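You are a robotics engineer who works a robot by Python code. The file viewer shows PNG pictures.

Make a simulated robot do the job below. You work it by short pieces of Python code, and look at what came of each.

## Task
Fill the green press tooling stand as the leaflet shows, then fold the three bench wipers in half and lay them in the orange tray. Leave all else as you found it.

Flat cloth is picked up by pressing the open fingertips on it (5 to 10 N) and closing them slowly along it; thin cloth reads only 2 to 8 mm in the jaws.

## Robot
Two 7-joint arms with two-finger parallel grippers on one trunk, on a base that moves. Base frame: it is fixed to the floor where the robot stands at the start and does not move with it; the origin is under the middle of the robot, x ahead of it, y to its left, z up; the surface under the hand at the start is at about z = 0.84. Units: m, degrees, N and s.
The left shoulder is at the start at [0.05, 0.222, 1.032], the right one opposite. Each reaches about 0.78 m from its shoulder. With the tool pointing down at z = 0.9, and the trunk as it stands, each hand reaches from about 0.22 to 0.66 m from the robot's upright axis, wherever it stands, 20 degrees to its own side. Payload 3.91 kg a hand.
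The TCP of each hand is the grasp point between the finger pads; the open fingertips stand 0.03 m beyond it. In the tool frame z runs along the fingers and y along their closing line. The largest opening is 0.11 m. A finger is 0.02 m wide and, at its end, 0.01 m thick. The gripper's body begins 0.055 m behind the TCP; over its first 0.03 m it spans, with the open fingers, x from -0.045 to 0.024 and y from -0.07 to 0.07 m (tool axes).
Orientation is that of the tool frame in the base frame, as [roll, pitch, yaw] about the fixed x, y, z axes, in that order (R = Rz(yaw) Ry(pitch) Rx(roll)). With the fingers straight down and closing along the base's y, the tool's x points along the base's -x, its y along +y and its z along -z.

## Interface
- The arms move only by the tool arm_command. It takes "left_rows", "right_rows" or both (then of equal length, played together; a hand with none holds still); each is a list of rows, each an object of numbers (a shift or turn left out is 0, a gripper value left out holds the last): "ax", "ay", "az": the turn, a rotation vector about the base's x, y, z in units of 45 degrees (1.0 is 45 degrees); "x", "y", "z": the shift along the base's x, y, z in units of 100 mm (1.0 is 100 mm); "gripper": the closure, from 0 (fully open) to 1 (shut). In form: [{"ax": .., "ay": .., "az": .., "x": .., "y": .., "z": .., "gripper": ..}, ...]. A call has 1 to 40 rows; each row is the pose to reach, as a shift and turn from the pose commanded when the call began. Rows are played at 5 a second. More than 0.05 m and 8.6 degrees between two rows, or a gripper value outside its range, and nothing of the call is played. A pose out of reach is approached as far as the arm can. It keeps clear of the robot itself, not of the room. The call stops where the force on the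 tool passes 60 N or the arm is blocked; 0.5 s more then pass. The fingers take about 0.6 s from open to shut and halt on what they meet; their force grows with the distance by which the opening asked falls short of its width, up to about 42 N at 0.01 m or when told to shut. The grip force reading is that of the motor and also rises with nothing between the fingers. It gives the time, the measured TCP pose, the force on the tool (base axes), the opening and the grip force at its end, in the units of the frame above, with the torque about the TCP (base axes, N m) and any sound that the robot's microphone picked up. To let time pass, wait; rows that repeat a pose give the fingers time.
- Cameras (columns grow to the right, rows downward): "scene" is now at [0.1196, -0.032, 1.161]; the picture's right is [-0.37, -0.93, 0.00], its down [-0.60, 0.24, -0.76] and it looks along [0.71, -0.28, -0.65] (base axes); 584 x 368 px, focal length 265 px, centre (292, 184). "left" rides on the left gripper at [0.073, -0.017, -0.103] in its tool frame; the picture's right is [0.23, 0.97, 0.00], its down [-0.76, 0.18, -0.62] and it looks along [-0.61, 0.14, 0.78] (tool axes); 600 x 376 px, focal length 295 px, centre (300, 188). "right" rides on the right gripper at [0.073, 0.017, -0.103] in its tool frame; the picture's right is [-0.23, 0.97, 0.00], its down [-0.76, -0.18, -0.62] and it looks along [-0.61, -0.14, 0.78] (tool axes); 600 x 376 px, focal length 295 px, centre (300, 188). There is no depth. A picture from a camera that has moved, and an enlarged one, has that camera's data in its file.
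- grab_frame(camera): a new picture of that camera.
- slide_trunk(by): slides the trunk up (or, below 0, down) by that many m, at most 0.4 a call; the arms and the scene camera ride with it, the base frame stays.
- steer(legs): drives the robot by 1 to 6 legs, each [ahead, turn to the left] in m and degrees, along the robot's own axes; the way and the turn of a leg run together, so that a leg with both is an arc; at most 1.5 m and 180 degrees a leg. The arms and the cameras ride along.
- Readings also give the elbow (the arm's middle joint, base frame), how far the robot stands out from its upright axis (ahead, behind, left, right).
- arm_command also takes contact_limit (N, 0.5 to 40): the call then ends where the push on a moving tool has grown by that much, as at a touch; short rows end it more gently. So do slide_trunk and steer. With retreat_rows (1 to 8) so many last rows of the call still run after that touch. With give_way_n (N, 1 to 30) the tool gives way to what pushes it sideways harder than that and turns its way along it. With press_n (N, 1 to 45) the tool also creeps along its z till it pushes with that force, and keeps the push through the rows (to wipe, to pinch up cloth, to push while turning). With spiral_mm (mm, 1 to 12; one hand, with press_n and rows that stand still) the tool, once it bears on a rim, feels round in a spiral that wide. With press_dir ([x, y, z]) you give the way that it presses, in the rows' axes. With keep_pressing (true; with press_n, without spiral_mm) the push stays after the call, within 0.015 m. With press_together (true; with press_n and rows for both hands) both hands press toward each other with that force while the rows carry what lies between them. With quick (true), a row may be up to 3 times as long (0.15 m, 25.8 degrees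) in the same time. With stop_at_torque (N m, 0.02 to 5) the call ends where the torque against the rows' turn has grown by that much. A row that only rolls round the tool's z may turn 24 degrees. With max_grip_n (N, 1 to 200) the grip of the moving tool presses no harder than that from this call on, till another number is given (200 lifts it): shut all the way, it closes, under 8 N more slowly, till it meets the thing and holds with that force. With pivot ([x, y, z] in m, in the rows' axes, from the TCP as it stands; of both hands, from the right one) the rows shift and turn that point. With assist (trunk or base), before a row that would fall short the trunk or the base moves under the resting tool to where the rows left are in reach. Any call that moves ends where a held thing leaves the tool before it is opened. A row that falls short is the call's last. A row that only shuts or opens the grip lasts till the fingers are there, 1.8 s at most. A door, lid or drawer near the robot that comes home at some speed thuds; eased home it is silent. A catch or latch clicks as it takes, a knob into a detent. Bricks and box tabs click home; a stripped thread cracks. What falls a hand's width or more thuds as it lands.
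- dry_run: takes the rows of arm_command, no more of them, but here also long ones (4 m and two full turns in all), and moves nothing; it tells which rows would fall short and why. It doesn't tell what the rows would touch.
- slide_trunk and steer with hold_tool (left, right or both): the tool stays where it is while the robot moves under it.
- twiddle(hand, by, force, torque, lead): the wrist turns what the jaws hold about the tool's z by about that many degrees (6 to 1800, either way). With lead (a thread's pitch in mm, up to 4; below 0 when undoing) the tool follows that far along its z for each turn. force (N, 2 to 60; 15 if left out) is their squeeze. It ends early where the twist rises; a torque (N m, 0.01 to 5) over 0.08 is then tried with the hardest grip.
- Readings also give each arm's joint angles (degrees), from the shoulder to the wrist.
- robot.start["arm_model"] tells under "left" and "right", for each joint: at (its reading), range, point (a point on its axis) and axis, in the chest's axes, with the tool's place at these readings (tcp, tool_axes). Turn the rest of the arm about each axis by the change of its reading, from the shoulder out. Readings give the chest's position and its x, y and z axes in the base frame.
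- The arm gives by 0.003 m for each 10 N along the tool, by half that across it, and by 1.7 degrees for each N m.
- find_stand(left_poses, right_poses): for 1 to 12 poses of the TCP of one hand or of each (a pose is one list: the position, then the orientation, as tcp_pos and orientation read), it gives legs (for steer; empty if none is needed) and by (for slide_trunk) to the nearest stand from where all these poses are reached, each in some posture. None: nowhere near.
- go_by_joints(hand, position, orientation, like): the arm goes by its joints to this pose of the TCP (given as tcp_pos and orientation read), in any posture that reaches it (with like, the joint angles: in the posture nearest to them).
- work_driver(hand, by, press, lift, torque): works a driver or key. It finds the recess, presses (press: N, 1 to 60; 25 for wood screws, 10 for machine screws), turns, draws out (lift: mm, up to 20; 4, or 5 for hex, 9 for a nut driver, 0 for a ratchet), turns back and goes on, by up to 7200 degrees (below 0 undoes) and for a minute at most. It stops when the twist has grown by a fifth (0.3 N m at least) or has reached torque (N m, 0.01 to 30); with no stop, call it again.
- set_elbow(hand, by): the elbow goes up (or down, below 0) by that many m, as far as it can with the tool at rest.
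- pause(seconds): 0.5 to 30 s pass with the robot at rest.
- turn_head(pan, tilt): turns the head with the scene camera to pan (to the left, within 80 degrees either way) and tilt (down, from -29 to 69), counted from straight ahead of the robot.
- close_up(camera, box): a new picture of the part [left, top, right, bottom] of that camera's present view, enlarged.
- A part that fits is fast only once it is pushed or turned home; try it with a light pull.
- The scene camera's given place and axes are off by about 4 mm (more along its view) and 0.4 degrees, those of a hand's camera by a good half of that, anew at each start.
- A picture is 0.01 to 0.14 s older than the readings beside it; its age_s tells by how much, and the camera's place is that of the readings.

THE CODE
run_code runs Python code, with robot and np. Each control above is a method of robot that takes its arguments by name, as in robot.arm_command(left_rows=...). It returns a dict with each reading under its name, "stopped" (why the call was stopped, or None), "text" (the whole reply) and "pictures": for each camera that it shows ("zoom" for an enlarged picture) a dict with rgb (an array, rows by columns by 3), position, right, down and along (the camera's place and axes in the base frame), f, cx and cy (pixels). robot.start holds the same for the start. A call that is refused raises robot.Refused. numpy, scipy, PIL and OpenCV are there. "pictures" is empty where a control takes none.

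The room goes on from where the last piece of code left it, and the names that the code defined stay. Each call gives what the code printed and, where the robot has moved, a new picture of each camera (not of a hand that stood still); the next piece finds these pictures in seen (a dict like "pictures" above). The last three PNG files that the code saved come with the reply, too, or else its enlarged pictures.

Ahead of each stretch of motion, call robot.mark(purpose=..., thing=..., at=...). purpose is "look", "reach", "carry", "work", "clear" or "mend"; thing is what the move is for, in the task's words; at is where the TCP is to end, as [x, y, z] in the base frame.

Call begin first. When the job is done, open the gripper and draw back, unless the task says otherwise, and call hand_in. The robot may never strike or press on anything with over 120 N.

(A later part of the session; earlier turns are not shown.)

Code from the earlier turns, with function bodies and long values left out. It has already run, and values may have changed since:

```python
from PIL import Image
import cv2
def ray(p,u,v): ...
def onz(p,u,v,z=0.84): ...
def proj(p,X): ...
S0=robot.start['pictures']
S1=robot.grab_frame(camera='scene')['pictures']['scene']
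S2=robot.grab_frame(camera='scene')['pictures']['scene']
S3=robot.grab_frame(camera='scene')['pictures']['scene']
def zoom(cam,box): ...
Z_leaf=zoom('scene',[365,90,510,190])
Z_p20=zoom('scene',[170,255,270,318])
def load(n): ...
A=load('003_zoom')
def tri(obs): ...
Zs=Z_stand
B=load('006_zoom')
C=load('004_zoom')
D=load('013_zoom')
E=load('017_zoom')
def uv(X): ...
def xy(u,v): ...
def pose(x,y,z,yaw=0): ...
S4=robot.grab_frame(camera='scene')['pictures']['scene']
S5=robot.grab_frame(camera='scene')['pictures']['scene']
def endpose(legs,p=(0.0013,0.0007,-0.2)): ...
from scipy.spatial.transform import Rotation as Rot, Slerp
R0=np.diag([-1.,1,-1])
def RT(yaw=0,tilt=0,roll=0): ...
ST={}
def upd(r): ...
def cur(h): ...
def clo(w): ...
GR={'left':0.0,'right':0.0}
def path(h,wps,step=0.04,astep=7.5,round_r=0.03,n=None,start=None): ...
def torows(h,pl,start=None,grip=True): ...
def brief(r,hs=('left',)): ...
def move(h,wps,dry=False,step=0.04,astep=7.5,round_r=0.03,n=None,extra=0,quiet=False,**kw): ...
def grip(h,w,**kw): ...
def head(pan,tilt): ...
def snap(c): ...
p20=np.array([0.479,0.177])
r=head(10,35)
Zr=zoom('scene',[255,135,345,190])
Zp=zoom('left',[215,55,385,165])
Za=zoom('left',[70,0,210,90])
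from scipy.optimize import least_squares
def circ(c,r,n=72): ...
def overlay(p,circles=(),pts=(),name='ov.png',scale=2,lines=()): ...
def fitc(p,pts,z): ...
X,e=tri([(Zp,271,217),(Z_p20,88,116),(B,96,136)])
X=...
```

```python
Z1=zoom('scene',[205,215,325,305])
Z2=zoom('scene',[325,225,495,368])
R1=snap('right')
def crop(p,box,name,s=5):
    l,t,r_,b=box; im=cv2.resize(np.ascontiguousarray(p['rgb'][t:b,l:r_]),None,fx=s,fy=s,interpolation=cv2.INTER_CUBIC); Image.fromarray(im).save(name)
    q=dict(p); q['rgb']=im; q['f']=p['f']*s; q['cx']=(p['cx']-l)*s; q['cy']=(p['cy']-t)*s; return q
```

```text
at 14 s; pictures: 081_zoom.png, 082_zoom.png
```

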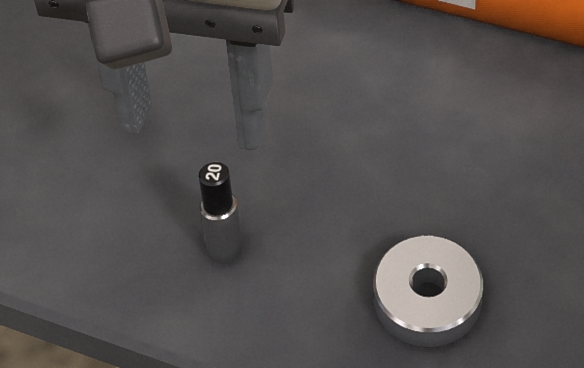

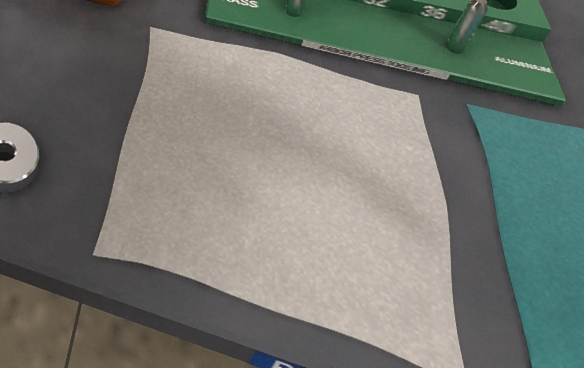

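```python
G7=load('007_zoom')
OBS={
 'aluL':[('scene',B,455,163),('scene',Z_p20,438,201),('scene',Z1,428,279),('scene',S5,228.3,119.7),('scene',S4,38.5,280.5),('scene',S2,346,247.7),('left',S0['left'],346,155.5),('left',Za,285,171)],
 'p20':[('scene',B,96,136),('scene',Z_p20,88,116),('scene',Z1,214,173),('left',Zp,271,217)],
 'w4':[('scene',Z2,93,255),('scene',S0['scene'],211.5,231),('scene',S3,283,321),('scene',S5,270,144),('scene',S4,108,256),('scene',S2,392.5,301),('left',S0['left'],286,69)],
 'w1':[('scene',Z2,150,27),('scene',G7,356,321),('scene',S2,420,211)],
 'w2':[('scene',Z2,419,95),('scene',A,331,265),('scene',Zs,359,317),('scene',S4,132,111),('scene',S1,248,233)],
 'w3':[('scene',S0['scene'],364.5,208),('scene',S3,413.5,333),('scene',S5,386.5,143.5),('scene',S4,205.5,162),('scene',S1,297,310),('right',S0['right'],383,42)],
 't1':[('scene',Z2,467,104),('scene',A,381,255),('scene',Zs,428,316),('scene',S4,145,98)],
 't4':[('scene',S3,434,332.5),('scene',S5,402.5,143),('scene',S1,318.5,297),('right',S0['right'],340,50)],
 't3':[('scene',S0['scene'],511,184),('scene',S5,521,144),('scene',S1,417,254),('right',S0['right'],87,63)],
 'pegB':[('scene',A,154,141),('scene',Zs,174,143)],
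 'pegA':[('scene',A,359,124),('scene',Zs,424,155)],
 'h20':[('scene',A,68,166),('scene',Zs,73,125)],
 'h36':[('scene',A,306,147),('scene',Zs,357,139)],
 'cFRt':[('scene',A,473,220),('scene',Zs,557,285),('scene',Z2,566,98)],
 'pa':[('scene',D,341,191),('scene',C,341,195)],
 'brL':[('scene',C,96,231),('scene',D,101,253),('scene',S3,452.3,207.7),('scene',S5,448,23)],
}
CAL={c:np.zeros(6) for c in('scene','left','right')}
def corr(p,cam,e=None):
    e=CAL[cam] if e is None else e
    M=np.c_[p['right'],p['down'],p['along']]
    q=dict(p); q['position']=np.array(p['position'])+M@e[:3]
    M2=M@Rot.from_rotvec(e[3:]).as_matrix()
    q['right'],q['down'],q['along']=M2[:,0],M2[:,1],M2[:,2]
    return q
def BA(OBS,extra=None):
    names=list(OBS); X0=[tri([o[1:] for o in OBS[n]])[0] for n in names]
    cams=['scene','left','right']; sig={'scene':np.r_[.004,.004,.008,[np.radians(.4)]*3],'left':np.r_[.0025,.0025,.004,[np.radians(.25)]*3]}; sig['right']=sig['left']
    def res(a):
        out=[]
        E={c:a[6*i:6*i+6] for i,c in enumerate(cams)}
        for c in cams: out+=list(E[c]/sig[c])
        XX={n:a[18+3*i:21+3*i] for i,n in enumerate(names)}
        for n in names:
            for c,p,u,v in OBS[n]:
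                zf=p['f']/(265.3 if c=='scene' else 295.2)
                s=np.hypot(0.7,0.3*zf) if c=='scene' else np.hypot(0.7,0.7*zf)
                out+=list((proj(corr(p,c,E[c]),XX[n])-[u,v])/s)
        if extra: out+=extra(E,XX)
        return np.array(out)
    s=least_squares(res,np.r_[np.zeros(18),np.ravel(X0)],loss='soft_l1',x_scale=0.001)
    cov=np.linalg.pinv(s.jac.T@s.jac); sd=np.sqrt(np.diag(cov))
    for i,c in enumerate(cams):
        e=s.x[6*i:6*i+6]; print(c,(e[:3]*1000).round(1),np.degrees(e[3:]).round(2),'sd',(sd[6*i:6*i+3]*1000).round(1),np.degrees(sd[6*i+3:6*i+6]).round(2))
    PT={n:s.x[18+3*i:21+3*i] for i,n in enumerate(names)}
    for i,n in enumerate(names): print(n,PT[n].round(4),(sd[18+3*i:21+3*i]*1000).round(1))
    print('rms',np.sqrt(np.mean(s.fun**2)),np.abs(s.fun).max())
    return {c:s.x[6*i:6*i+6] for i,c in enumerate(cams)},PT
CALn,PT=BA(OBS)
```

```text
scene [0.1 5.9 6.7] [ 0.26  0.55 -0.06] sd [1.4 1.7 1.1] [0.13 0.12 0.08]
left [-0.3 -0.4 -5. ] [0.01 0.01 0.07] sd [1.4 1.3 3. ] [0.23 0.22 0.22]
right [-0.6 -0.2 -2.6] [ 0.03 -0.07  0.01] sd [2.  1.7 3. ] [0.23 0.24 0.23]
aluL [0.4756 0.0569 0.8527] [1.6 1.1 2.3]
p20 [0.4861 0.1729 0.9015] [1.4 1.3 2.1]
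w4 [ 0.4079 -0.0213  0.8386] [2.1 1.1 3.6]
w1 [ 0.6546 -0.0703  0.839 ] [4.5 1.5 3.4]
w2 [ 0.6106 -0.3177  0.8367] [3.5 2.5 3.2]
w3 [ 0.3624 -0.2657  0.839 ] [2.1 2.  3.5]
t1 [ 0.6055 -0.3566  0.8394] [3.5 2.7 3.3]
t4 [ 0.3598 -0.3066  0.8396] [2.2 2.3 4. ]
t3 [ 0.3149 -0.5527  0.8397] [2.  5.1 4.3]
pegB [ 0.6938 -0.2163  0.9112] [4.1 2.  2.8]
pegA [ 0.6682 -0.364   0.9119] [4.  2.8 2.8]
h20 [ 0.7737 -0.1718  0.868 ] [5.2 2.  3.3]
h36 [ 0.7436 -0.3622  0.8664] [5.1 3.1 3.4]
cFRt [ 0.6229 -0.4463  0.8426] [7.  5.7 5. ]
pa [ 0.5835 -0.627   0.9045] [15.9 19.4  8.9]
brL [ 0.6965 -0.5493  0.8495] [7.1 6.5 4.4]
rms 0.6978076235743128 3.336970038130386
at 14 s; pictures: none, as the robot has not moved
```

```python
CAL.update(CALn); ZB=0.837
_zoom=zoom
def czoom(cam,box): return corr(robot.close_up(camera=cam,box=[int(round(b)) for b in box])['pictures']['zoom'],cam)
def csnap(cam): return corr(snap(cam),cam)
Zpc=corr(Zp,'left')
for z in (0.873,0.876,0.879): print(fitc(Zpc,[(227,165),(234,138),(268,119),(305,131),(321,160)],z))
print(fitc(Zpc,[(231,214),(271,176),(313,213),(272,253)],0.9005))
robot.mark(purpose='reach',thing='punch 20',at=[0.4862,0.173,0.912])
r=move('left',[([0.4862,0.173,0.955],RT(0),0.042),([0.4862,0.173,0.912],RT(0),0.04)],step=0.025)
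Zq=czoom('left',[215,80,385,200])
overlay(Zq,[([.4862,.173,.9005],.007),([.4862,.173,.876],.01)],[cur('left')[0]])
```

```text
(array([0.48747119, 0.17326931, 0.873     ]), np.float64(0.010176223696510322), np.float64(0.00011745086384508906))
(array([0.48624263, 0.17306827, 0.876     ]), np.float64(0.010030287431519989), np.float64(0.00011576651217402173))
(array([0.48501408, 0.17286723, 0.879     ]), np.float64(0.009884351166538081), np.float64(0.00011408216050728427))
(array([0.4861604 , 0.17321757, 0.9005    ]), np.float64(0.007974474134585565), np.float64(3.5732927585709756e-05))
t=15.3 stopped=None
 left: [0.486, 0.1732, 0.9119] [-179.9, 0.0, -179.7] F=[0.4, -0.3, 0.1] T=[-0.05, -0.07, 0.09] open=0.041 grip=0.0
   q=[86.4, 34.1, -108.9, 85.6, -91.5, 68.9, -127.4] elbow=[0.306, 0.374, 1.206]
  left joints allow a turn about the tool's z of: [40.0, -300.0]
at 15 s; pictures: scene, left, ov.png
```

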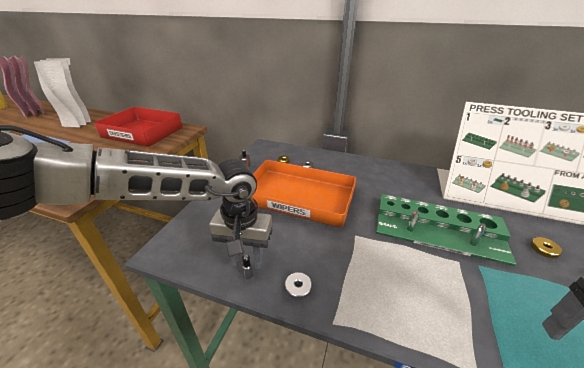

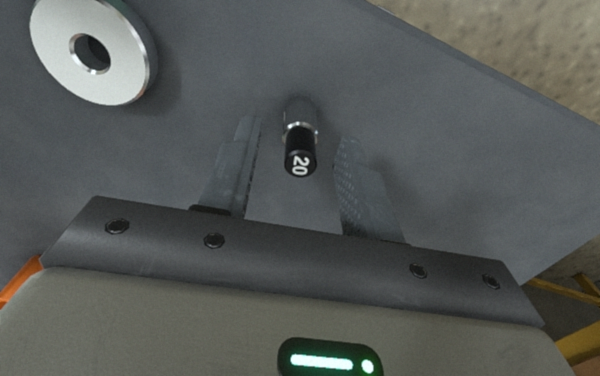

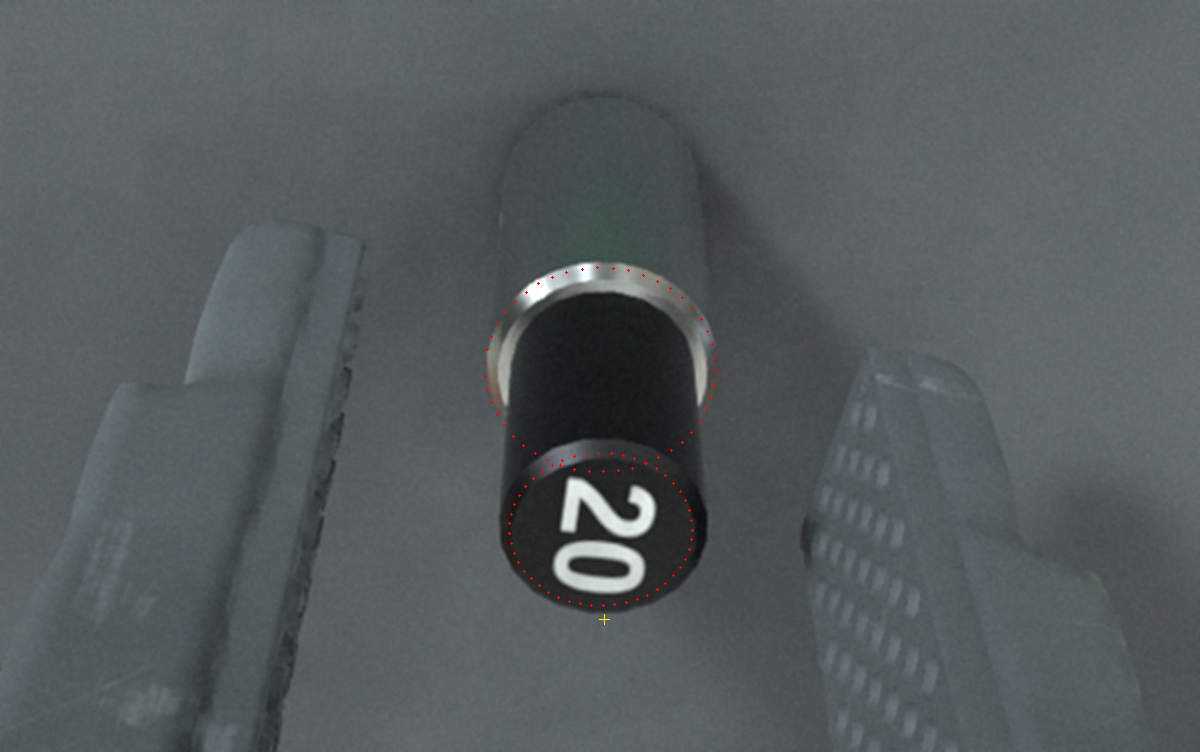

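```python
p,q=cur('left')
for (u,v) in ((181,120),(434,174)):
    X=onz(Zq,u,v,p[2]-0.03); print('tip corner in tool',(q.inv().apply(X-p)*1000).round(1))
r=grip('left',0.0)
Zq2=czoom('left',[215,80,385,200])
overlay(Zq2,[([.4862,.173,.9005],.008),([.4862,.173,.876],.01),([.4862,.173,.838],.01)],[cur('left')[0]])
```

```text
tip corner in tool [ 10.3 -22.   30. ]
tip corner in tool [10.4 20.  30. ]
t=15.9 stopped=None
 left: [0.486, 0.1733, 0.9119] [-180.0, 0.0, -179.7] F=[-0.2, 0.1, 0.4] T=[-0.02, -0.07, 0.14] open=0.0148 grip=42.1
   q=[86.4, 34.1, -108.9, 85.7, -91.5, 68.9, -127.4] elbow=[0.306, 0.374, 1.206]
  left joints allow a turn about the tool's z of: [40.0, -300.0]
at 16 s; pictures: scene, left, ov.png
```

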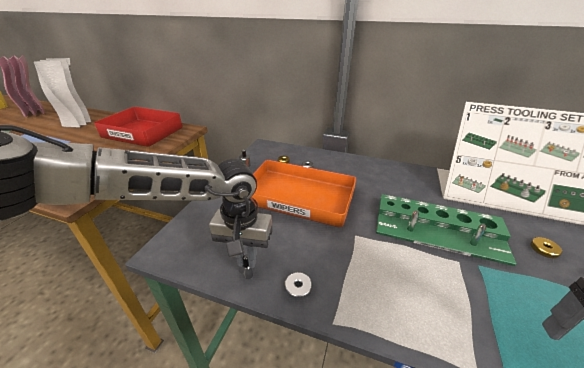

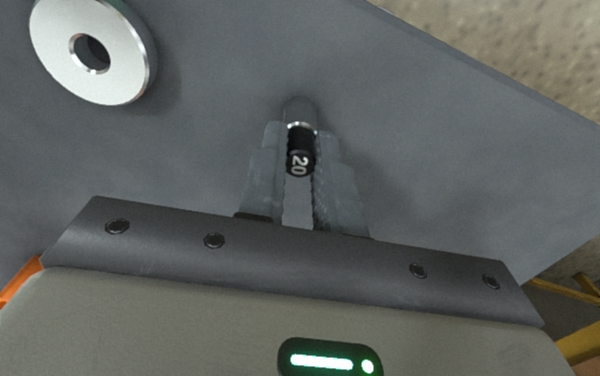

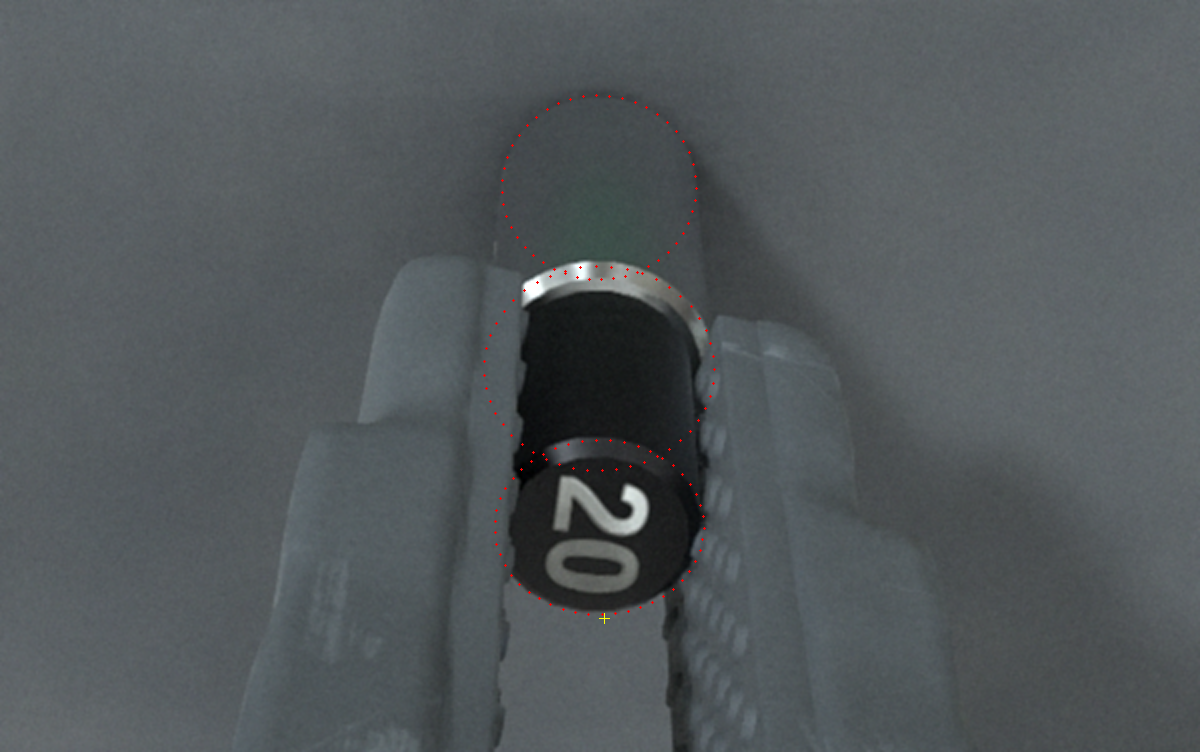

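```python
CAL['left'][:3]+=0.0006*np.array([0.97,0.18,0.14])
cs=lambda p:corr(p,'scene')
ZP=0.9015; ZR=0.853; ZH=0.867
POS={}
for n,(p,u,v,z) in dict(pa=(D,341,191,ZP),pb=(D,396,154,ZP),pc=(D,300,100,ZP),pd=(C,476,125,ZP),aluS=(D,346,135,ZR),brS=(D,298,77,ZR),brL=(D,101,253,ZR),p40=(E,112,67,ZP),brM=(Zr,186,157,ZR),aluM=(Zr,340,191,ZR),aluL=(Z1,428,279,ZR),
  h20=(Zs,73,125,ZH),h24=(Zs,135,128,ZH),h28=(Zs,202,131.5,ZH),h32=(Zs,276,135,ZH),h36=(Zs,357,139,ZH),h40=(Zs,445,144,ZH),pegB=(Zs,174,143,.911),pegA=(Zs,424,155,.911),
  leafL=(Z_leaf,42,338,ZB),leafR=(Z_leaf,503,358,ZB),leafBack=(Z_leaf,11,241,ZB),trBL=(Zr,72,169,0.882),e1=(S5,32,155,ZB),e2=(S5,584,157,ZB),e3=(S1,519,218,ZB),e4=(Zr,18,31,ZB),legL=(S5,190,236,0)).items():
    X=onz(cs(p),u,v,z); POS[n]=X; print(n,X.round(4),uv(X))
X,e=tri([(cs(Z_leaf),537,25),(cs(load('011_zoom')),522,59)]); print('leaf top right',X.round(3),uv(X),e)
X,e=tri([(cs(Z_leaf),62,13),(cs(load('011_zoom')),28,78)]); print('leaf top left',X.round(3),uv(X),e)
X,e=tri([(cs(Zr),72,169),(cs(E),200,104)]); print('tray BL',X.round(3),uv(X),e)
def hyp(h,base,wps,step=0.3):
    # base=(u,v,heading world); wps world poses -> equivalent at the present base
    b=np.array(ST.get('robot x, y, heading',[0,0,0])); B0=xy(base[0],base[1]); Rb=Rot.from_euler('z',b[2]-base[2],degrees=True)
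    pl=[]
    for p,q in wps:
        d=np.array(p)-[*B0,0]; pl.append((Rb.apply(d)+[b[0],b[1],0],Rb*q,0))
    pl2=path(h,[(a,b_) for a,b_,_ in pl],step=0.25,astep=35,round_r=0) if False else pl
    r=robot.dry_run(**{h+'_rows':torows(h,pl2,grip=False)}); return r['text']
def at(n,z,yaw,tilt=0): return ([POS[n][0],POS[n][1],z],RT(yaw,tilt))
for base,lst in (((0.195,0.19,-99.6),['h20','p40','h40']),((0.195,-0.27,-99.6),['h32','pa','pb','pc','pd','h24']),((0.195,0.24,-99.6),['pegB','brM','aluM','pegA']),((0.195,-0.27,-99.6),['pegB','aluL','brL','aluS'])):
    for n in lst:
        z=0.87 if n[:2] in('br','al') else 0.92
        print(base,n,hyp('left',base,[at(lst[0],1.0,80),at(n,1.0,80),at(n,z,80)]))
```

```text
pa [ 0.5892 -0.6332  0.9015] [ 0.687 -0.526]
pb [ 0.6101 -0.7065  0.9015] [ 0.719 -0.595]
pc [ 0.7194 -0.7412  0.9015] [ 0.833 -0.611]
pd [ 0.6527 -0.8235  0.9015] [ 0.781 -0.703]
aluS [ 0.7445 -0.8222  0.853 ] [ 0.871 -0.686]
brS [ 0.8682 -0.905   0.853 ] [ 1.007 -0.748]
brL [ 0.6899 -0.5436  0.853 ] [ 0.771 -0.421]
p40 [0.9574 0.3309 0.9015] [0.889 0.486]
brM [1.0081 0.1924 0.853 ] [0.962 0.358]
aluM [0.9847 0.0976 0.853 ] [0.955 0.26 ]
aluL [0.4755 0.0567 0.853 ] [0.459 0.135]
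h20 [ 0.7751 -0.1723  0.867 ] [ 0.793 -0.041]
h24 [ 0.7681 -0.2142  0.867 ] [ 0.793 -0.083]
h28 [ 0.7602 -0.259   0.867 ] [ 0.793 -0.129]
h32 [ 0.752  -0.3083  0.867 ] [ 0.793 -0.179]
h36 [ 0.7429 -0.3618  0.867 ] [ 0.793 -0.233]
h40 [ 0.7324 -0.4192  0.867 ] [ 0.792 -0.291]
pegB [ 0.6941 -0.2161  0.911 ] [ 0.72  -0.097]
pegA [ 0.6693 -0.3648  0.911 ] [ 0.721 -0.248]
leafL [ 0.8729 -0.3555  0.837 ] [ 0.92  -0.205]
leafR [ 0.804  -0.7742  0.837 ] [ 0.922 -0.629]
leafBack [ 1.064  -0.3853  0.837 ] [ 1.113 -0.203]
trBL [0.9332 0.2417 0.882 ] [0.88  0.394]
e1 [0.4665 0.4659 0.837 ] [0.382 0.537]
e2 [ 0.2628 -0.6705  0.837 ] [ 0.371 -0.617]
e3 [ 0.2281 -0.9269  0.837 ] [ 0.38  -0.876]
e4 [1.1906 0.3473 0.837 ] [1.116 0.541]
legL [0.4851 0.4248 0.    ] [0.407 0.5  ]
leaf top right [ 0.944 -0.79   1.103] [ 1.063 -0.621] [array([ 0.5, -0.1]), array([-0.4,  0.1])]
leaf top left [ 1.011 -0.374  1.103] [ 1.059 -0.201] [array([ 0.1, -0.1]), array([-0.1,  0. ])]
tray BL [0.922 0.237 0.889] [0.869 0.388] [array([2. , 0.1]), array([-1.2, -0.2])]
(0.195, 0.19, -99.6) h20 every row is in reach
(0.195, 0.19, -99.6) p40 left hand would fall short: row 3 (row 3: the arm is stretched; short by 0.051 m and 0.0 degrees; the last pose is in reach with the trunk moved by -0.05 m; with assist the robot looks for a place from which the rows are in reach)
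(0.195, 0.19, -99.6) h40 every row is in reach
(0.195, -0.27, -99.6) h32 every row is in reach
(0.195, -0.27, -99.6) pa every row is in reach
(0.195, -0.27, -99.6) pb every row is in reach
(0.195, -0.27, -99.6) pc every row is in reach
(0.195, -0.27, -99.6) pd left hand would fall short: row 3 (row 3: joint 1 at its end (1 is at the shoulder); short by 0.025 m and 0.0 degrees; another posture of the arm reaches the last pose; with assist the robot looks for a place from which the rows are in reach)
(0.195, -0.27, -99.6) h24 every row is in reach
(0.195, 0.24, -99.6) pegB every row is in reach
(0.195, 0.24, -99.6) brM left hand would fall short: row 3 (row 3: the arm is stretched; short by 0.028 m and 0.0 degrees; the last pose is in reach with the trunk moved by -0.05 m; with assist the robot looks for a place from which the rows are in reach)
(0.195, 0.24, -99.6) aluM every row is in reach
(0.195, 0.24, -99.6) pegA every row is in reach
(0.195, -0.27, -99.6) pegB left hand would fall short: row 1, 2, 3 (row 1: joint 4 at its end (1 is at the shoulder); short by 0.45 m and 107.0 degrees; another posture of the arm reaches the last pose; with assist the robot looks for a place from which the rows are in reach)
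(0.195, -0.27, -99.6) aluL left hand would fall short: row 1, 2, 3 (row 1: joint 4 at its end (1 is at the shoulder); short by 0.45 m and 107.0 degrees; another posture of the arm reaches the last pose; with assist the robot looks for a place from which the rows are in reach)
(0.195, -0.27, -99.6) brL left hand would fall short: row 1, 2 (row 1: joint 4 at its end (1 is at the shoulder); short by 0.45 m and 107.0 degrees; another posture of the arm reaches the last pose; with assist the robot looks for a place from which the rows are in reach)
(0.195, -0.27, -99.6) aluS left hand would fall short: row 1, 2, 3 (row 1: joint 4 at its end (1 is at the shoulder); short by 0.45 m and 107.0 degrees; the last pose is in reach with the trunk moved by -0.15 m; with assist the robot looks for a place from which the rows are in reach)
at 16 s; pictures: scene
```

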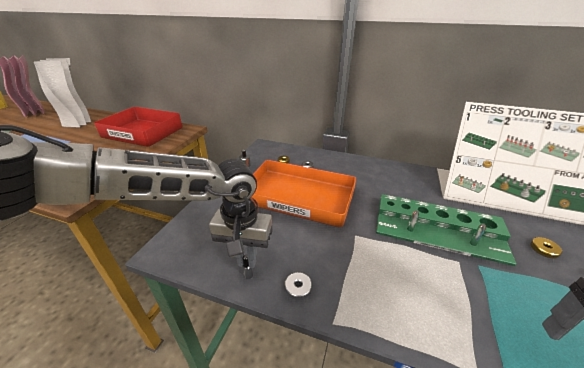

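```python
AM=robot.start['arm_model']
def fk(h,q):
    m=AM[h]; Rm=np.eye(3); t=np.zeros(3); pts=[]
    for i in range(7):
        a=np.array(m['axis'][i]); a=a/np.linalg.norm(a); p=np.array(m['point'][i])
        pts.append(Rm@p+t)
        Ri=Rot.from_rotvec(a*np.radians(q[i]-m['at'][i])).as_matrix()
        t=Rm@(p-Ri@p)+t; Rm=Rm@Ri
    return Rm@np.array(m['tcp'])+t, Rm@np.array(m['tool_axes']).T, np.array(pts)
def ik(h,p,R,q0,w=1e-4):
    rg=np.array(AM[h]['range'])
    def f(q):
        a,b,_=fk(h,q); return np.r_[(a-p),0.2*Rot.from_matrix(b@R.T).as_rotvec(),w*np.radians(q-np.array(q0))]
    s=least_squares(f,np.clip(q0,rg[:,0]+2.1,rg[:,1]-2.1),bounds=(rg[:,0]+2,rg[:,1]-2),x_scale=30)
    return s.x,np.linalg.norm(s.fun[:6])
def tochest(base,zc,p,q):
    Rb=Rot.from_euler('z',-base[2],degrees=True); return Rb.apply(np.array(p)-[*xy(base[0],base[1]),zc]),(Rb*q).as_matrix()
print(fk('left',ST['left_joint angles'])[0]+[0,0,1.232])
for j4 in (2,5,10,15,20,30):
    pts=fk('left',[90,30,-90,j4,-90,80,0])[2]; print(j4,np.linalg.norm(pts[5]-pts[1]))
def seq(h,base,zc,lst,q0):
    q=np.array(q0,float)
    for n,z,yaw,tilt in lst:
        p,R=tochest(base,zc,*at(n,z,yaw,tilt)); q,e=ik(h,p,R,q); print('  ',n,q.round(0),round(e,4))
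seq('left',(0.195,-0.29,-99.6),1.16,[('h32',.92,80,0),('pa',.912,80,0),('pb',.912,80,0),('pc',.912,80,0),('pd',.912,80,0),('h24',.92,80,0),('h20',.92,80,0),('brL',.87,80,0),('pegB',.88,80,0),('aluL',.87,80,0),('pegA',.88,80,0)],[90,120,-100,90,-90,80,-30])
robot.mark(purpose='look',thing='floor to the right of the bench',at=list(cur('left')[0]))
r=head(-78,20)
```

```text
[0.48579696 0.17275356 0.91540907]
2 0.5861609227478269
5 0.5867393938716746
10 0.5868100755142948
15 0.585764028757967
20 0.583603246413162
30 0.5759560569614044
   h32 [  42.  145. -120.   99.  -37.   38.  -86.] 0.0
   pa [ 42. 114. -69. 119. -85.  60.   6.] 0.0
   pb [ 39. 101. -58. 102. -85.  70.   2.] 0.0
   pc [ 42.  92. -55.  71. -84.  78. -21.] 0.0
   pd [ 56.  74. -55.  64. -99.  88. -13.] 0.0
   h24 [  47.  145. -134.   85.  -22.   42. -110.] 0.0
   h20 [  51.  145. -140.   77.  -19.   46. -117.] 0.0
   brL [-11. 128. -71. 108. -12.  20. -67.] 0.0
   pegB [  43.  145. -141.  102.  -14.   25. -118.] 0.0
   aluL [  30.  145. -145.  122.  -74.   30.  -62.] 0.2469
   pegA [  41.  144. -117.  119.  -64.   25.  -52.] 0.0
at 18 s; pictures: scene
```

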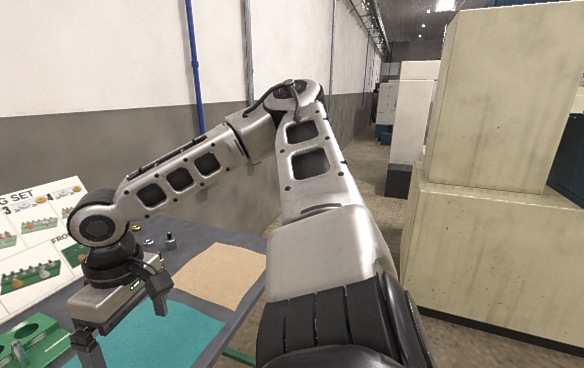

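```python
S7=cs(seen['scene'])
for u_,v_ in ((410,308),(584,355),(385,197)):
    X=onz(S7,u_,v_,0); print(X.round(2),uv(X))
c=crop(S1,[430,200,584,368],'c1.png',4)
print(proj(S1,[0.05,-0.222,1.032]),proj(S1,[0.0566,-0.295,1.083]),proj(S1,[0.11,-0.26,1.04]))
rng=np.random.default_rng(0)
def allsol(h,base,zc,tgt,N=25):
    p,R=tochest(base,zc,*tgt); rg=np.array(AM[h]['range']); out=[]
    for i in range(N):
        q,e=ik(h,p,R,rng.uniform(rg[:,0],rg[:,1]),w=1e-5)
        if e<1e-3: out.append((q.round(0).tolist(),(fk(h,q)[2][3]).round(2).tolist()))
    return out
for s_ in sorted(allsol('left',(0.195,-0.29,-99.6),1.16,at('aluL',.87,80))): print(s_)
```

```text
[-0.44 -1.63  0.  ] [-0.167 -1.678]
[-1.32 -1.47  0.  ] [-1.058 -1.665]
[-0.52 -3.64  0.  ] [ 0.09  -3.676]
[714.56150956 502.95602935] [734.17018678 306.09682004] [546.79449385 331.27896646]
([-64.0, 40.0, -114.0, 76.0, -69.0, -91.0, -32.0], [-0.17, 0.4, -0.1])
([-63.0, 39.0, -116.0, 76.0, -68.0, -92.0, -31.0], [-0.17, 0.4, -0.1])
([-61.0, 39.0, -119.0, 76.0, -66.0, -93.0, -31.0], [-0.17, 0.39, -0.11])
([-50.0, -20.0, 140.0, 76.0, 44.0, -107.0, 31.0], [-0.18, 0.13, -0.17])
([79.0, 145.0, 131.0, 76.0, -110.0, -60.0, -32.0], [-0.2, 0.38, 0.04])
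([81.0, 144.0, 127.0, 76.0, 73.0, 62.0, 147.0], [-0.2, 0.39, 0.03])
([83.0, 142.0, 122.0, 76.0, -103.0, -65.0, -34.0], [-0.19, 0.39, 0.02])
([85.0, 141.0, 119.0, 76.0, -101.0, -66.0, -34.0], [-0.19, 0.39, 0.01])
([96.0, 138.0, 100.0, 76.0, 91.0, 75.0, 145.0], [-0.18, 0.41, -0.03])
([99.0, 138.0, 95.0, 76.0, 94.0, 78.0, 145.0], [-0.18, 0.41, -0.04])
([102.0, 138.0, 89.0, 76.0, 97.0, 81.0, 146.0], [-0.18, 0.41, -0.05])
([102.0, 138.0, 90.0, 76.0, 97.0, 80.0, 146.0], [-0.18, 0.41, -0.05])
([111.0, 139.0, 75.0, 76.0, -75.0, -87.0, -33.0], [-0.17, 0.4, -0.08])
([119.0, 141.0, 61.0, 76.0, 114.0, 93.0, 149.0], [-0.17, 0.39, -0.11])
([120.0, 142.0, 60.0, 76.0, -65.0, -94.0, -31.0], [-0.17, 0.39, -0.11])
([124.0, 144.0, 51.0, 76.0, 121.0, 98.0, 152.0], [-0.16, 0.38, -0.13])
([124.0, 144.0, 52.0, 76.0, -60.0, -98.0, -29.0], [-0.16, 0.38, -0.13])
at 18 s; pictures: c1.png
```

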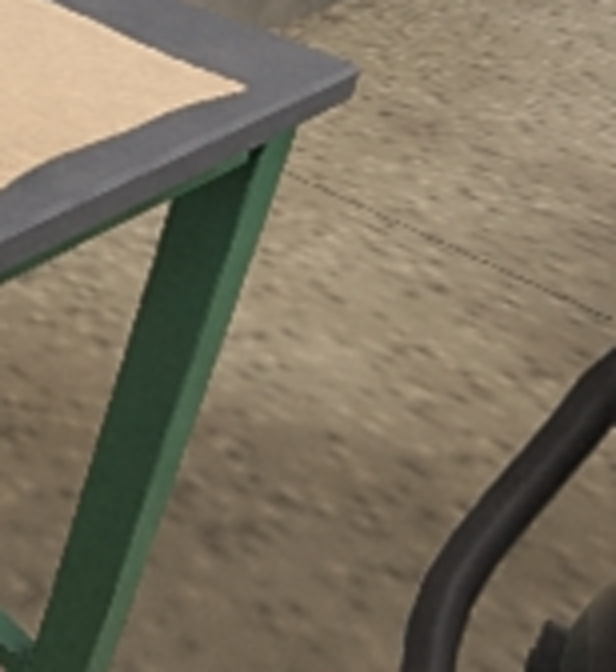

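```python
YB=-9.6
def base_now():
    b=ST['robot x, y, heading']; return np.r_[uv(np.array(b[:2])),round(b[2]-YB,1)]
def legs_to(u,v,hd,back=False):
    b=ST['robot x, y, heading']; d=xy(u,v)-np.array(b[:2]); a=np.degrees(np.arctan2(d[1],d[0])); L=float(np.linalg.norm(d))
    if back: a+=180; L=-L
    w=lambda t:float((t+180)%360-180)
    return [[0,w(a-b[2])],[L,0],[0,w(hd+YB-a)]]
def drive(legs,**kw):
    r=upd(robot.steer(legs=legs,**kw)); brief(r,('left','right')); print('base',base_now(),r['stands out']); return r
robot.mark(purpose='carry',thing='punch 20',at=[POS['h20'][0],POS['h20'][1],0.922])
r=move('left',[([0.486,0.173,0.95],RT(5)),([0.46,0.22,1.02],RT(60))],astep=8.0)
lg=legs_to(0.19,0.17,-70); print(lg)
r=drive(lg)
r=head(55,42)
```

```text
t=20.2 stopped=None
 left: [0.4604, 0.2197, 1.0198] [179.9, -0.1, -120.1] F=[-0.2, 0.1, -2.3] T=[0.08, -0.22, -0.07] open=0.0148 grip=42.0
   q=[98.0, 47.0, -105.2, 98.8, -85.9, 80.0, -69.4] elbow=[0.266, 0.427, 1.259]
  left joints allow a turn about the tool's z of: [100.0, -240.0]
[[0, 32.44298225141688], [0.25347796669817746, 0], [0, -111.84298225141686]]
t=28.2 stopped=None
 left: [0.5201, -0.2742, 1.0201] [179.9, -0.1, 160.7] F=[0.4, -0.4, -1.3] T=[0.05, 0.09, 0.04] open=0.0148 grip=42.2
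   q=[98.0, 47.1, -105.1, 99.0, -86.0, 80.1, -69.3] elbow=[0.687, -0.044, 1.259]
 right: [-0.053, -0.2753, 1.0409] [-180.0, 0.1, 100.7] F=[-0.4, -0.2, -0.3] T=[0.13, 0.01, 0.0] open=0.1098 grip=0.0
   q=[-27.0, 117.6, 13.1, 120.2, 104.4, -64.1, 36.6] elbow=[-0.2321, -0.083, 1.352]
base [  0.191   0.173 -69.5  ] [0.52, 0.29, 0.5, 0.56]
at 31 s; pictures: scene, right, left
```

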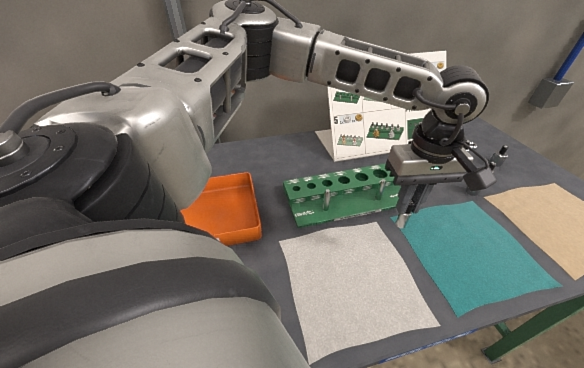

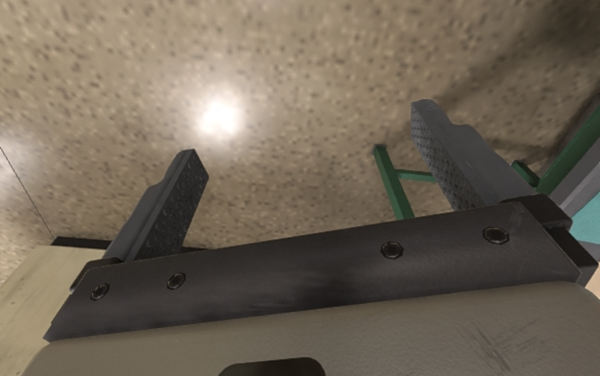

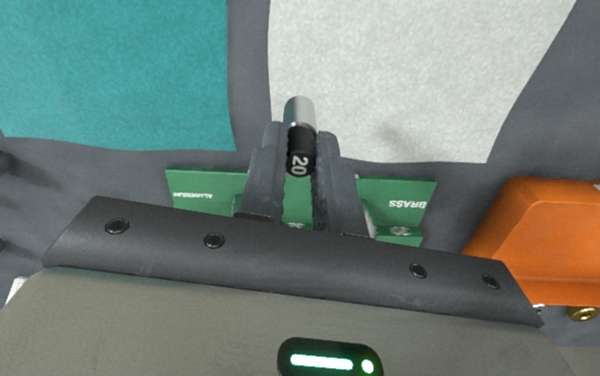

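```python
S8=czoom('scene',[275,150,415,238])
YP=80.4
h=POS['h20']
w=[([h[0],h[1],1.02],RT(YP)),([h[0],h[1],0.972],RT(YP))]
move('left',w,dry=True,astep=8.2)
r=move('left',w,astep=8.2)
Lz=czoom('left',[190,0,410,138])
HD={n:(float(n[1:])+2)/2000 for n in ('h20','h24','h28','h32','h36','h40')}
overlay(Lz,[(POS[n],HD[n]) for n in HD])
overlay(S8,[(POS[n],HD[n]) for n in HD],[POS['pegA'],POS['pegB']],name='ov2.png')
```

```text
15 rows: every row is in reach
t=34.2 stopped=None
 left: [0.7752, -0.172, 0.9717] [179.9, 0.0, -99.7] F=[0.7, 1.0, -0.5] T=[-0.34, 0.04, 0.05] open=0.0148 grip=42.0
   q=[94.3, 78.4, -109.0, 87.1, -88.3, 75.3, -12.2] elbow=[0.743, 0.105, 1.234]
  left joints allow a turn about the tool's z of: [160.0, -180.0]
at 34 s; pictures: scene, left, ov.png, ov2.png
```

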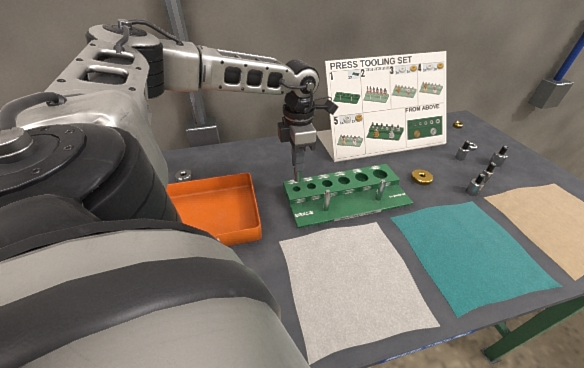

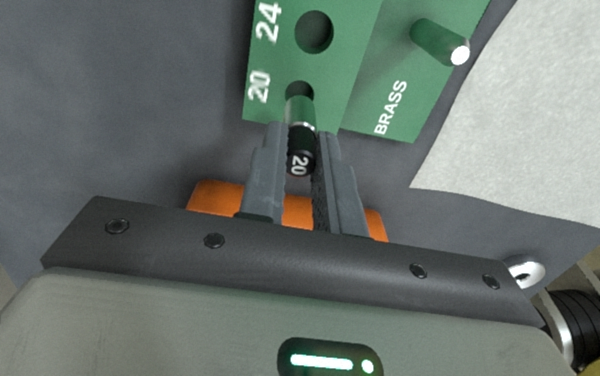

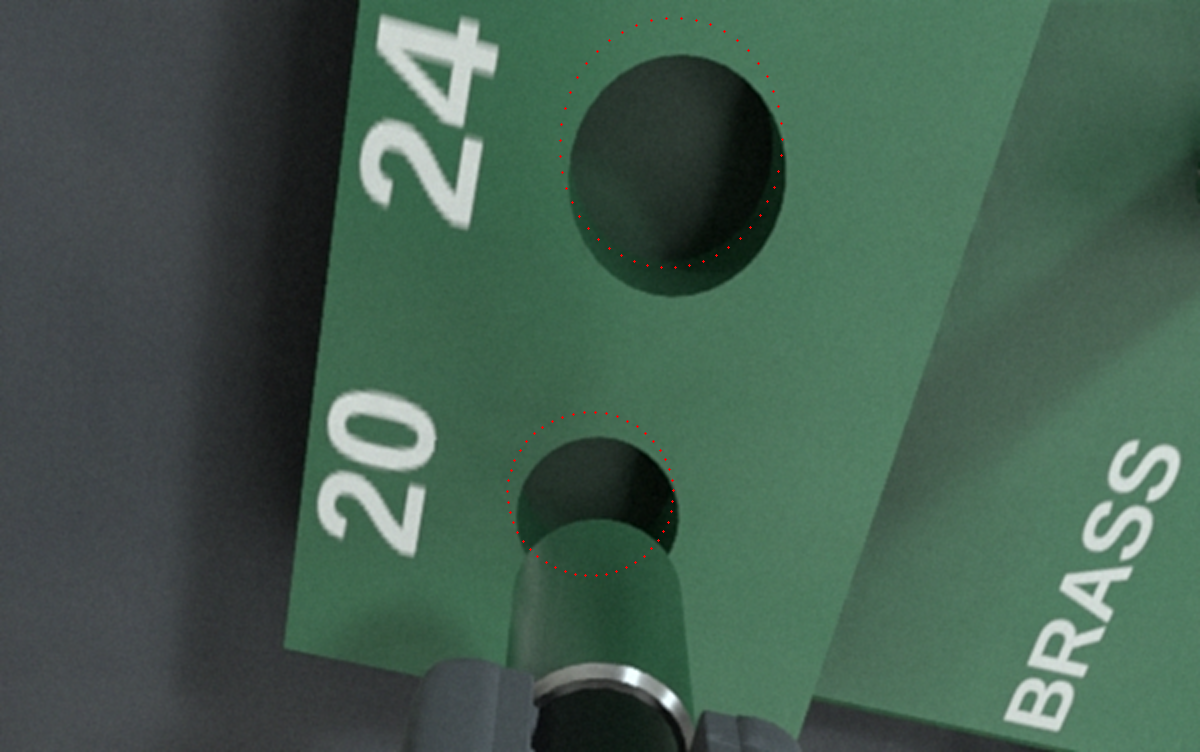

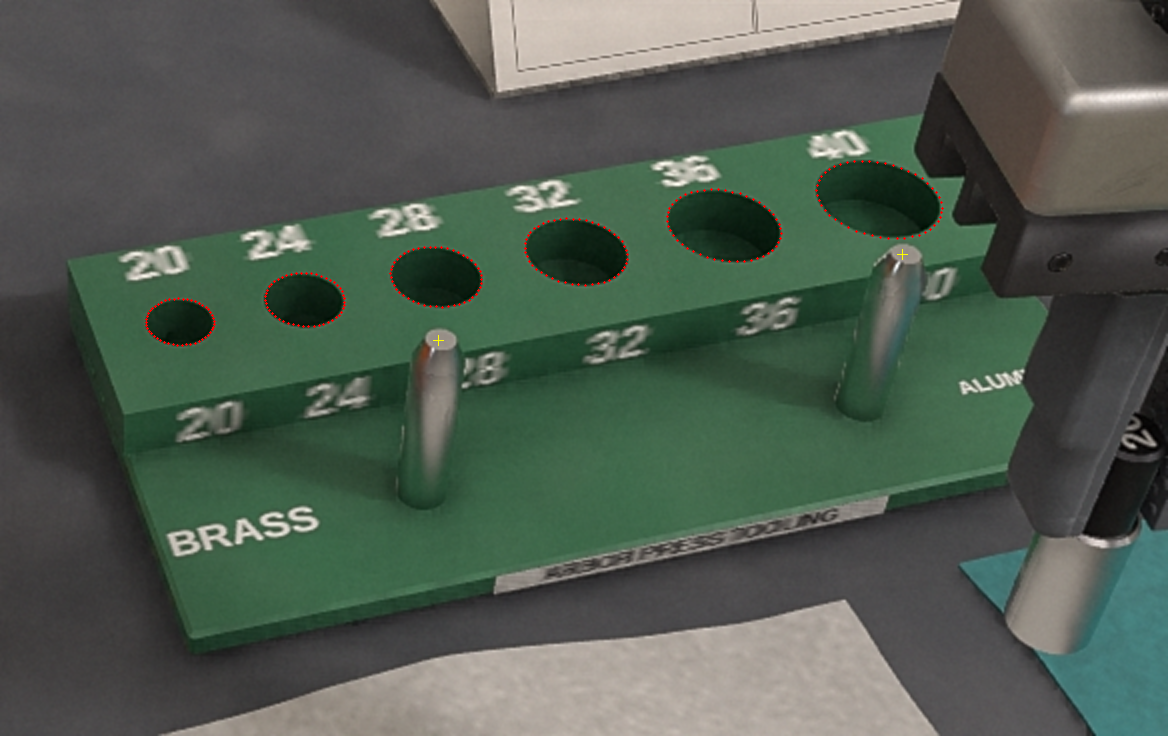

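```python
from scipy.ndimage import map_coordinates, gaussian_filter
def refine(p,c,r,span=0.004,arc=None,fixr=False,n=120,sign=0,sig=1.2):
    """edge fit of a horizontal circle. arc: (a0,a1) world azimuth degrees"""
    g=gaussian_filter(p['rgb'].astype(float),(sig,sig,0)); c=np.array(c,float); H,W=g.shape[:2]
    for it,sp in enumerate((span,span/2,span/4)):
        an=np.radians(np.linspace(*(arc if arc is not None else (0,357)),n)); E=[]
        rs=np.linspace(-sp,sp,61)
        for a in an:
            d=np.array([np.cos(a),np.sin(a),0]); px=np.array([proj(p,c+d*(r+s)) for s in rs])-0.5
            if px.min()<1 or px[:,0].max()>W-2 or px[:,1].max()>H-2: continue
            v=np.stack([map_coordinates(g[...,k],[px[:,1],px[:,0]],order=1) for k in range(3)],1)
            dv=np.gradient(v,axis=0); m=np.linalg.norm(dv,axis=1) if sign==0 else sign*dv.sum(1)
            i=np.argmax(m); E.append((c+d*(r+rs[i]))[:2])
        E=np.array(E)
        if fixr: s=least_squares(lambda a:np.linalg.norm(E-a,axis=1)-r,c[:2],loss='cauchy',f_scale=0.0002,x_scale=.001)
        else:
            s=least_squares(lambda a:np.linalg.norm(E-a[:2],axis=1)-a[2],[*c[:2],r],loss='cauchy',f_scale=0.0002,x_scale=.001); r=s.x[2]
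        c[:2]=s.x[:2]
    return c,r,float(np.mean(np.abs(s.fun)<0.00025))
def uncorr(p,cam):
    e=CAL[cam]; M2=np.c_[p['right'],p['down'],p['along']]; M=M2@Rot.from_rotvec(e[3:]).as_matrix().T
    q=dict(p); q['position']=np.array(p['position'])-M@e[:3]; q['right'],q['down'],q['along']=M[:,0],M[:,1],M[:,2]; return q
Lp=czoom('left',[395,0,505,80])
c24,r24,f=refine(Lz,POS['h24']+[0.0,0.003,0],0.013); print(c24,r24,f,c24-POS['h24'])
c20,r20,f=refine(Lz,POS['h20']+[0.0,0.003,0],0.011,arc=(160,360)); print(c20,r20,f,c20-POS['h20'])
HS={}
for n in HD:
    c,r_,f=refine(S8,POS[n],HD[n],span=0.003); c2,r2,f2=refine(cs(Zs),POS[n],HD[n],span=0.003); HS[n]=(c,c2); print(n,c.round(4),round(r_,4),round(f,2),c2.round(4),round(r2,4))
# held punch
p,q=cur('left')
cP,rP,f=refine(Lz,p+[0,0,-0.074],0.01,span=0.002,arc=(205,315),fixr=True); print('punch bottom',cP-p,f)
```

```text
[ 0.76701541 -0.21069809  0.867     ] 0.012863143644639863 1.0 [-0.00106837  0.00345212  0.        ]
[ 0.77393102 -0.16927495  0.867     ] 0.010852491483698596 0.9916666666666667 [-0.00119334  0.00304982  0.        ]
h20 [ 0.7746 -0.172   0.867 ] 0.0107 0.72 [ 0.7749 -0.1724  0.867 ] 0.0107
h24 [ 0.7676 -0.2135  0.867 ] 0.0127 0.68 [ 0.7679 -0.2138  0.867 ] 0.0126
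h28 [ 0.7598 -0.2589  0.867 ] 0.0147 0.59 [ 0.7601 -0.2591  0.867 ] 0.0147
h32 [ 0.7514 -0.3082  0.867 ] 0.0167 0.64 [ 0.7519 -0.3086  0.867 ] 0.0167
h36 [ 0.7424 -0.3616  0.867 ] 0.0187 0.65 [ 0.7428 -0.3618  0.867 ] 0.0187
h40 [ 0.7327 -0.4189  0.867 ] 0.0207 0.59 [ 0.7331 -0.4192  0.867 ] 0.0208
punch bottom [-0.0011297   0.00085683 -0.074     ] 0.9916666666666667
at 34 s; pictures: 119_zoom.png
```

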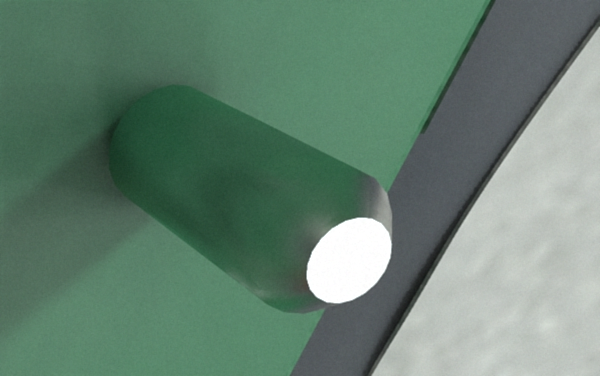

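```python
Lq=czoom('left',[245,68,355,137])
overlay(Lq,[(c20,0.01075),(p+[0,0,-0.074],0.01),(p+[0,0,-0.036],0.01),(c20-[0,0,0.02],0.01075)])
overlay(S8,[(HS[n][0]-[0,0,0.02],HD[n]-0.00025) for n in HD],name='ov2.png')
for z in (0.909,0.911,0.913): print(onz(Lp,349,260,z), fitc(Lp,[(307,272),(330,228),(372,218),(392,247),(365,293),(330,303)],z))
for z in (0.843,0.845,0.847): print(fitc(Lp,[(109,150),(125,108),(172,85),(116,180)],z))
```

```text
[ 0.68961429 -0.21277201  0.909     ] (array([ 0.6896048 , -0.21271882,  0.909     ]), np.float64(0.0046910957268797284), np.float64(0.00011228249873226123))
[ 0.69067349 -0.21322247  0.911     ] (array([ 0.69066411, -0.21316991,  0.911     ]), np.float64(0.004635575366535961), np.float64(0.0001109536056273959))
[ 0.69173268 -0.21367292  0.913     ] (array([ 0.69172342, -0.21362099,  0.913     ]), np.float64(0.004580055006192157), np.float64(0.00010962471252736004))
(array([ 0.69043976, -0.21283657,  0.843     ]), np.float64(0.00745168752993641), np.float64(0.00011813437467802189))
(array([ 0.69119444, -0.21315995,  0.845     ]), np.float64(0.007388265269838874), np.float64(0.00011712891787499409))
(array([ 0.69194912, -0.21348334,  0.847     ]), np.float64(0.0073248430097459655), np.float64(0.00011612346107050912))
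at 34 s; pictures: ov.png, ov2.png
```

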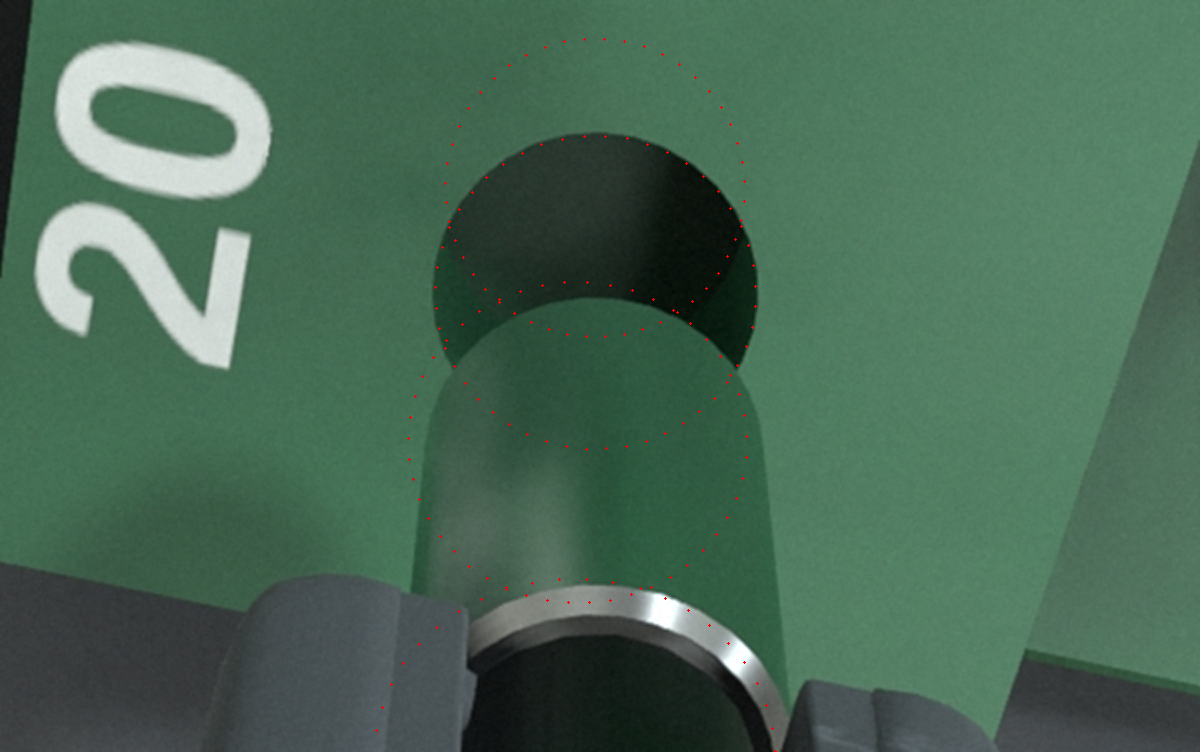

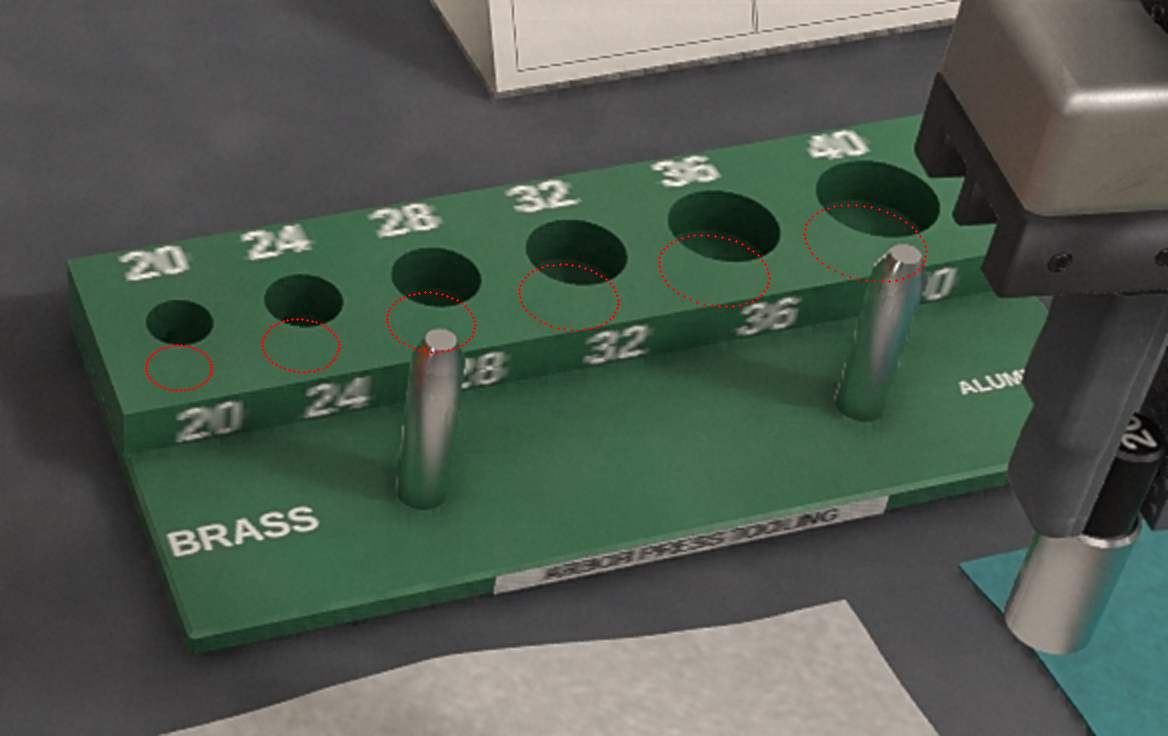

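```python
CT={}
for hnd in ('left','right'):
    pc=S0[hnd]; M=np.c_[pc['right'],pc['down'],pc['along']]
    Rt=Rot.from_euler('xyz',robot.start[hnd+'_orientation'],degrees=True).as_matrix()
    CT[hnd]=(M.T@(np.array(robot.start[hnd+'_tcp_pos'])-pc['position']),M.T@Rt)
def tcp_of(pic,hnd):
    u_=uncorr(pic,hnd); M=np.c_[u_['right'],u_['down'],u_['along']]
    return u_['position']+M@CT[hnd][0], Rot.from_matrix(M@CT[hnd][1])
pp,qq=tcp_of(Lq,'left'); print(pp,p,qq.as_euler('xyz',degrees=True))
r=robot.close_up(camera='left',box=[245,68,355,137]); print([k for k in r.keys()])
cP,rP,f=refine(Lq,pp+[0,0,-0.074],0.01,span=0.002,arc=(205,315),fixr=True); print('punch bottom',cP-pp,f)
cS,rS,f=refine(Lq,pp+[0,0,-0.036],0.01,span=0.001,arc=(225,315),fixr=True,sign=-1); print('punch shoulder',cS-pp,f)
c20,r20,f=refine(Lq,c20,0.01075,span=0.001,arc=(160,360)); print(c20,r20,f)
```

```text
[ 0.77429272 -0.1717406   0.97172788] [ 0.7752 -0.172   0.9717] [ 1.79927312e+02  9.05820824e-02 -9.96490823e+01]
['stopped', 'text', '5.45 times; it has an f, cx and cy of its own', 'pictures']
punch bottom [-0.00019272  0.00062537 -0.074     ] 0.9833333333333333
punch shoulder [-1.51906857e-04  1.52726681e-05 -3.60000000e-02] 1.0
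[ 0.77393063 -0.16928274  0.867     ] 0.010897248230775994 1.0
at 34 s; pictures: 121_zoom.png
```

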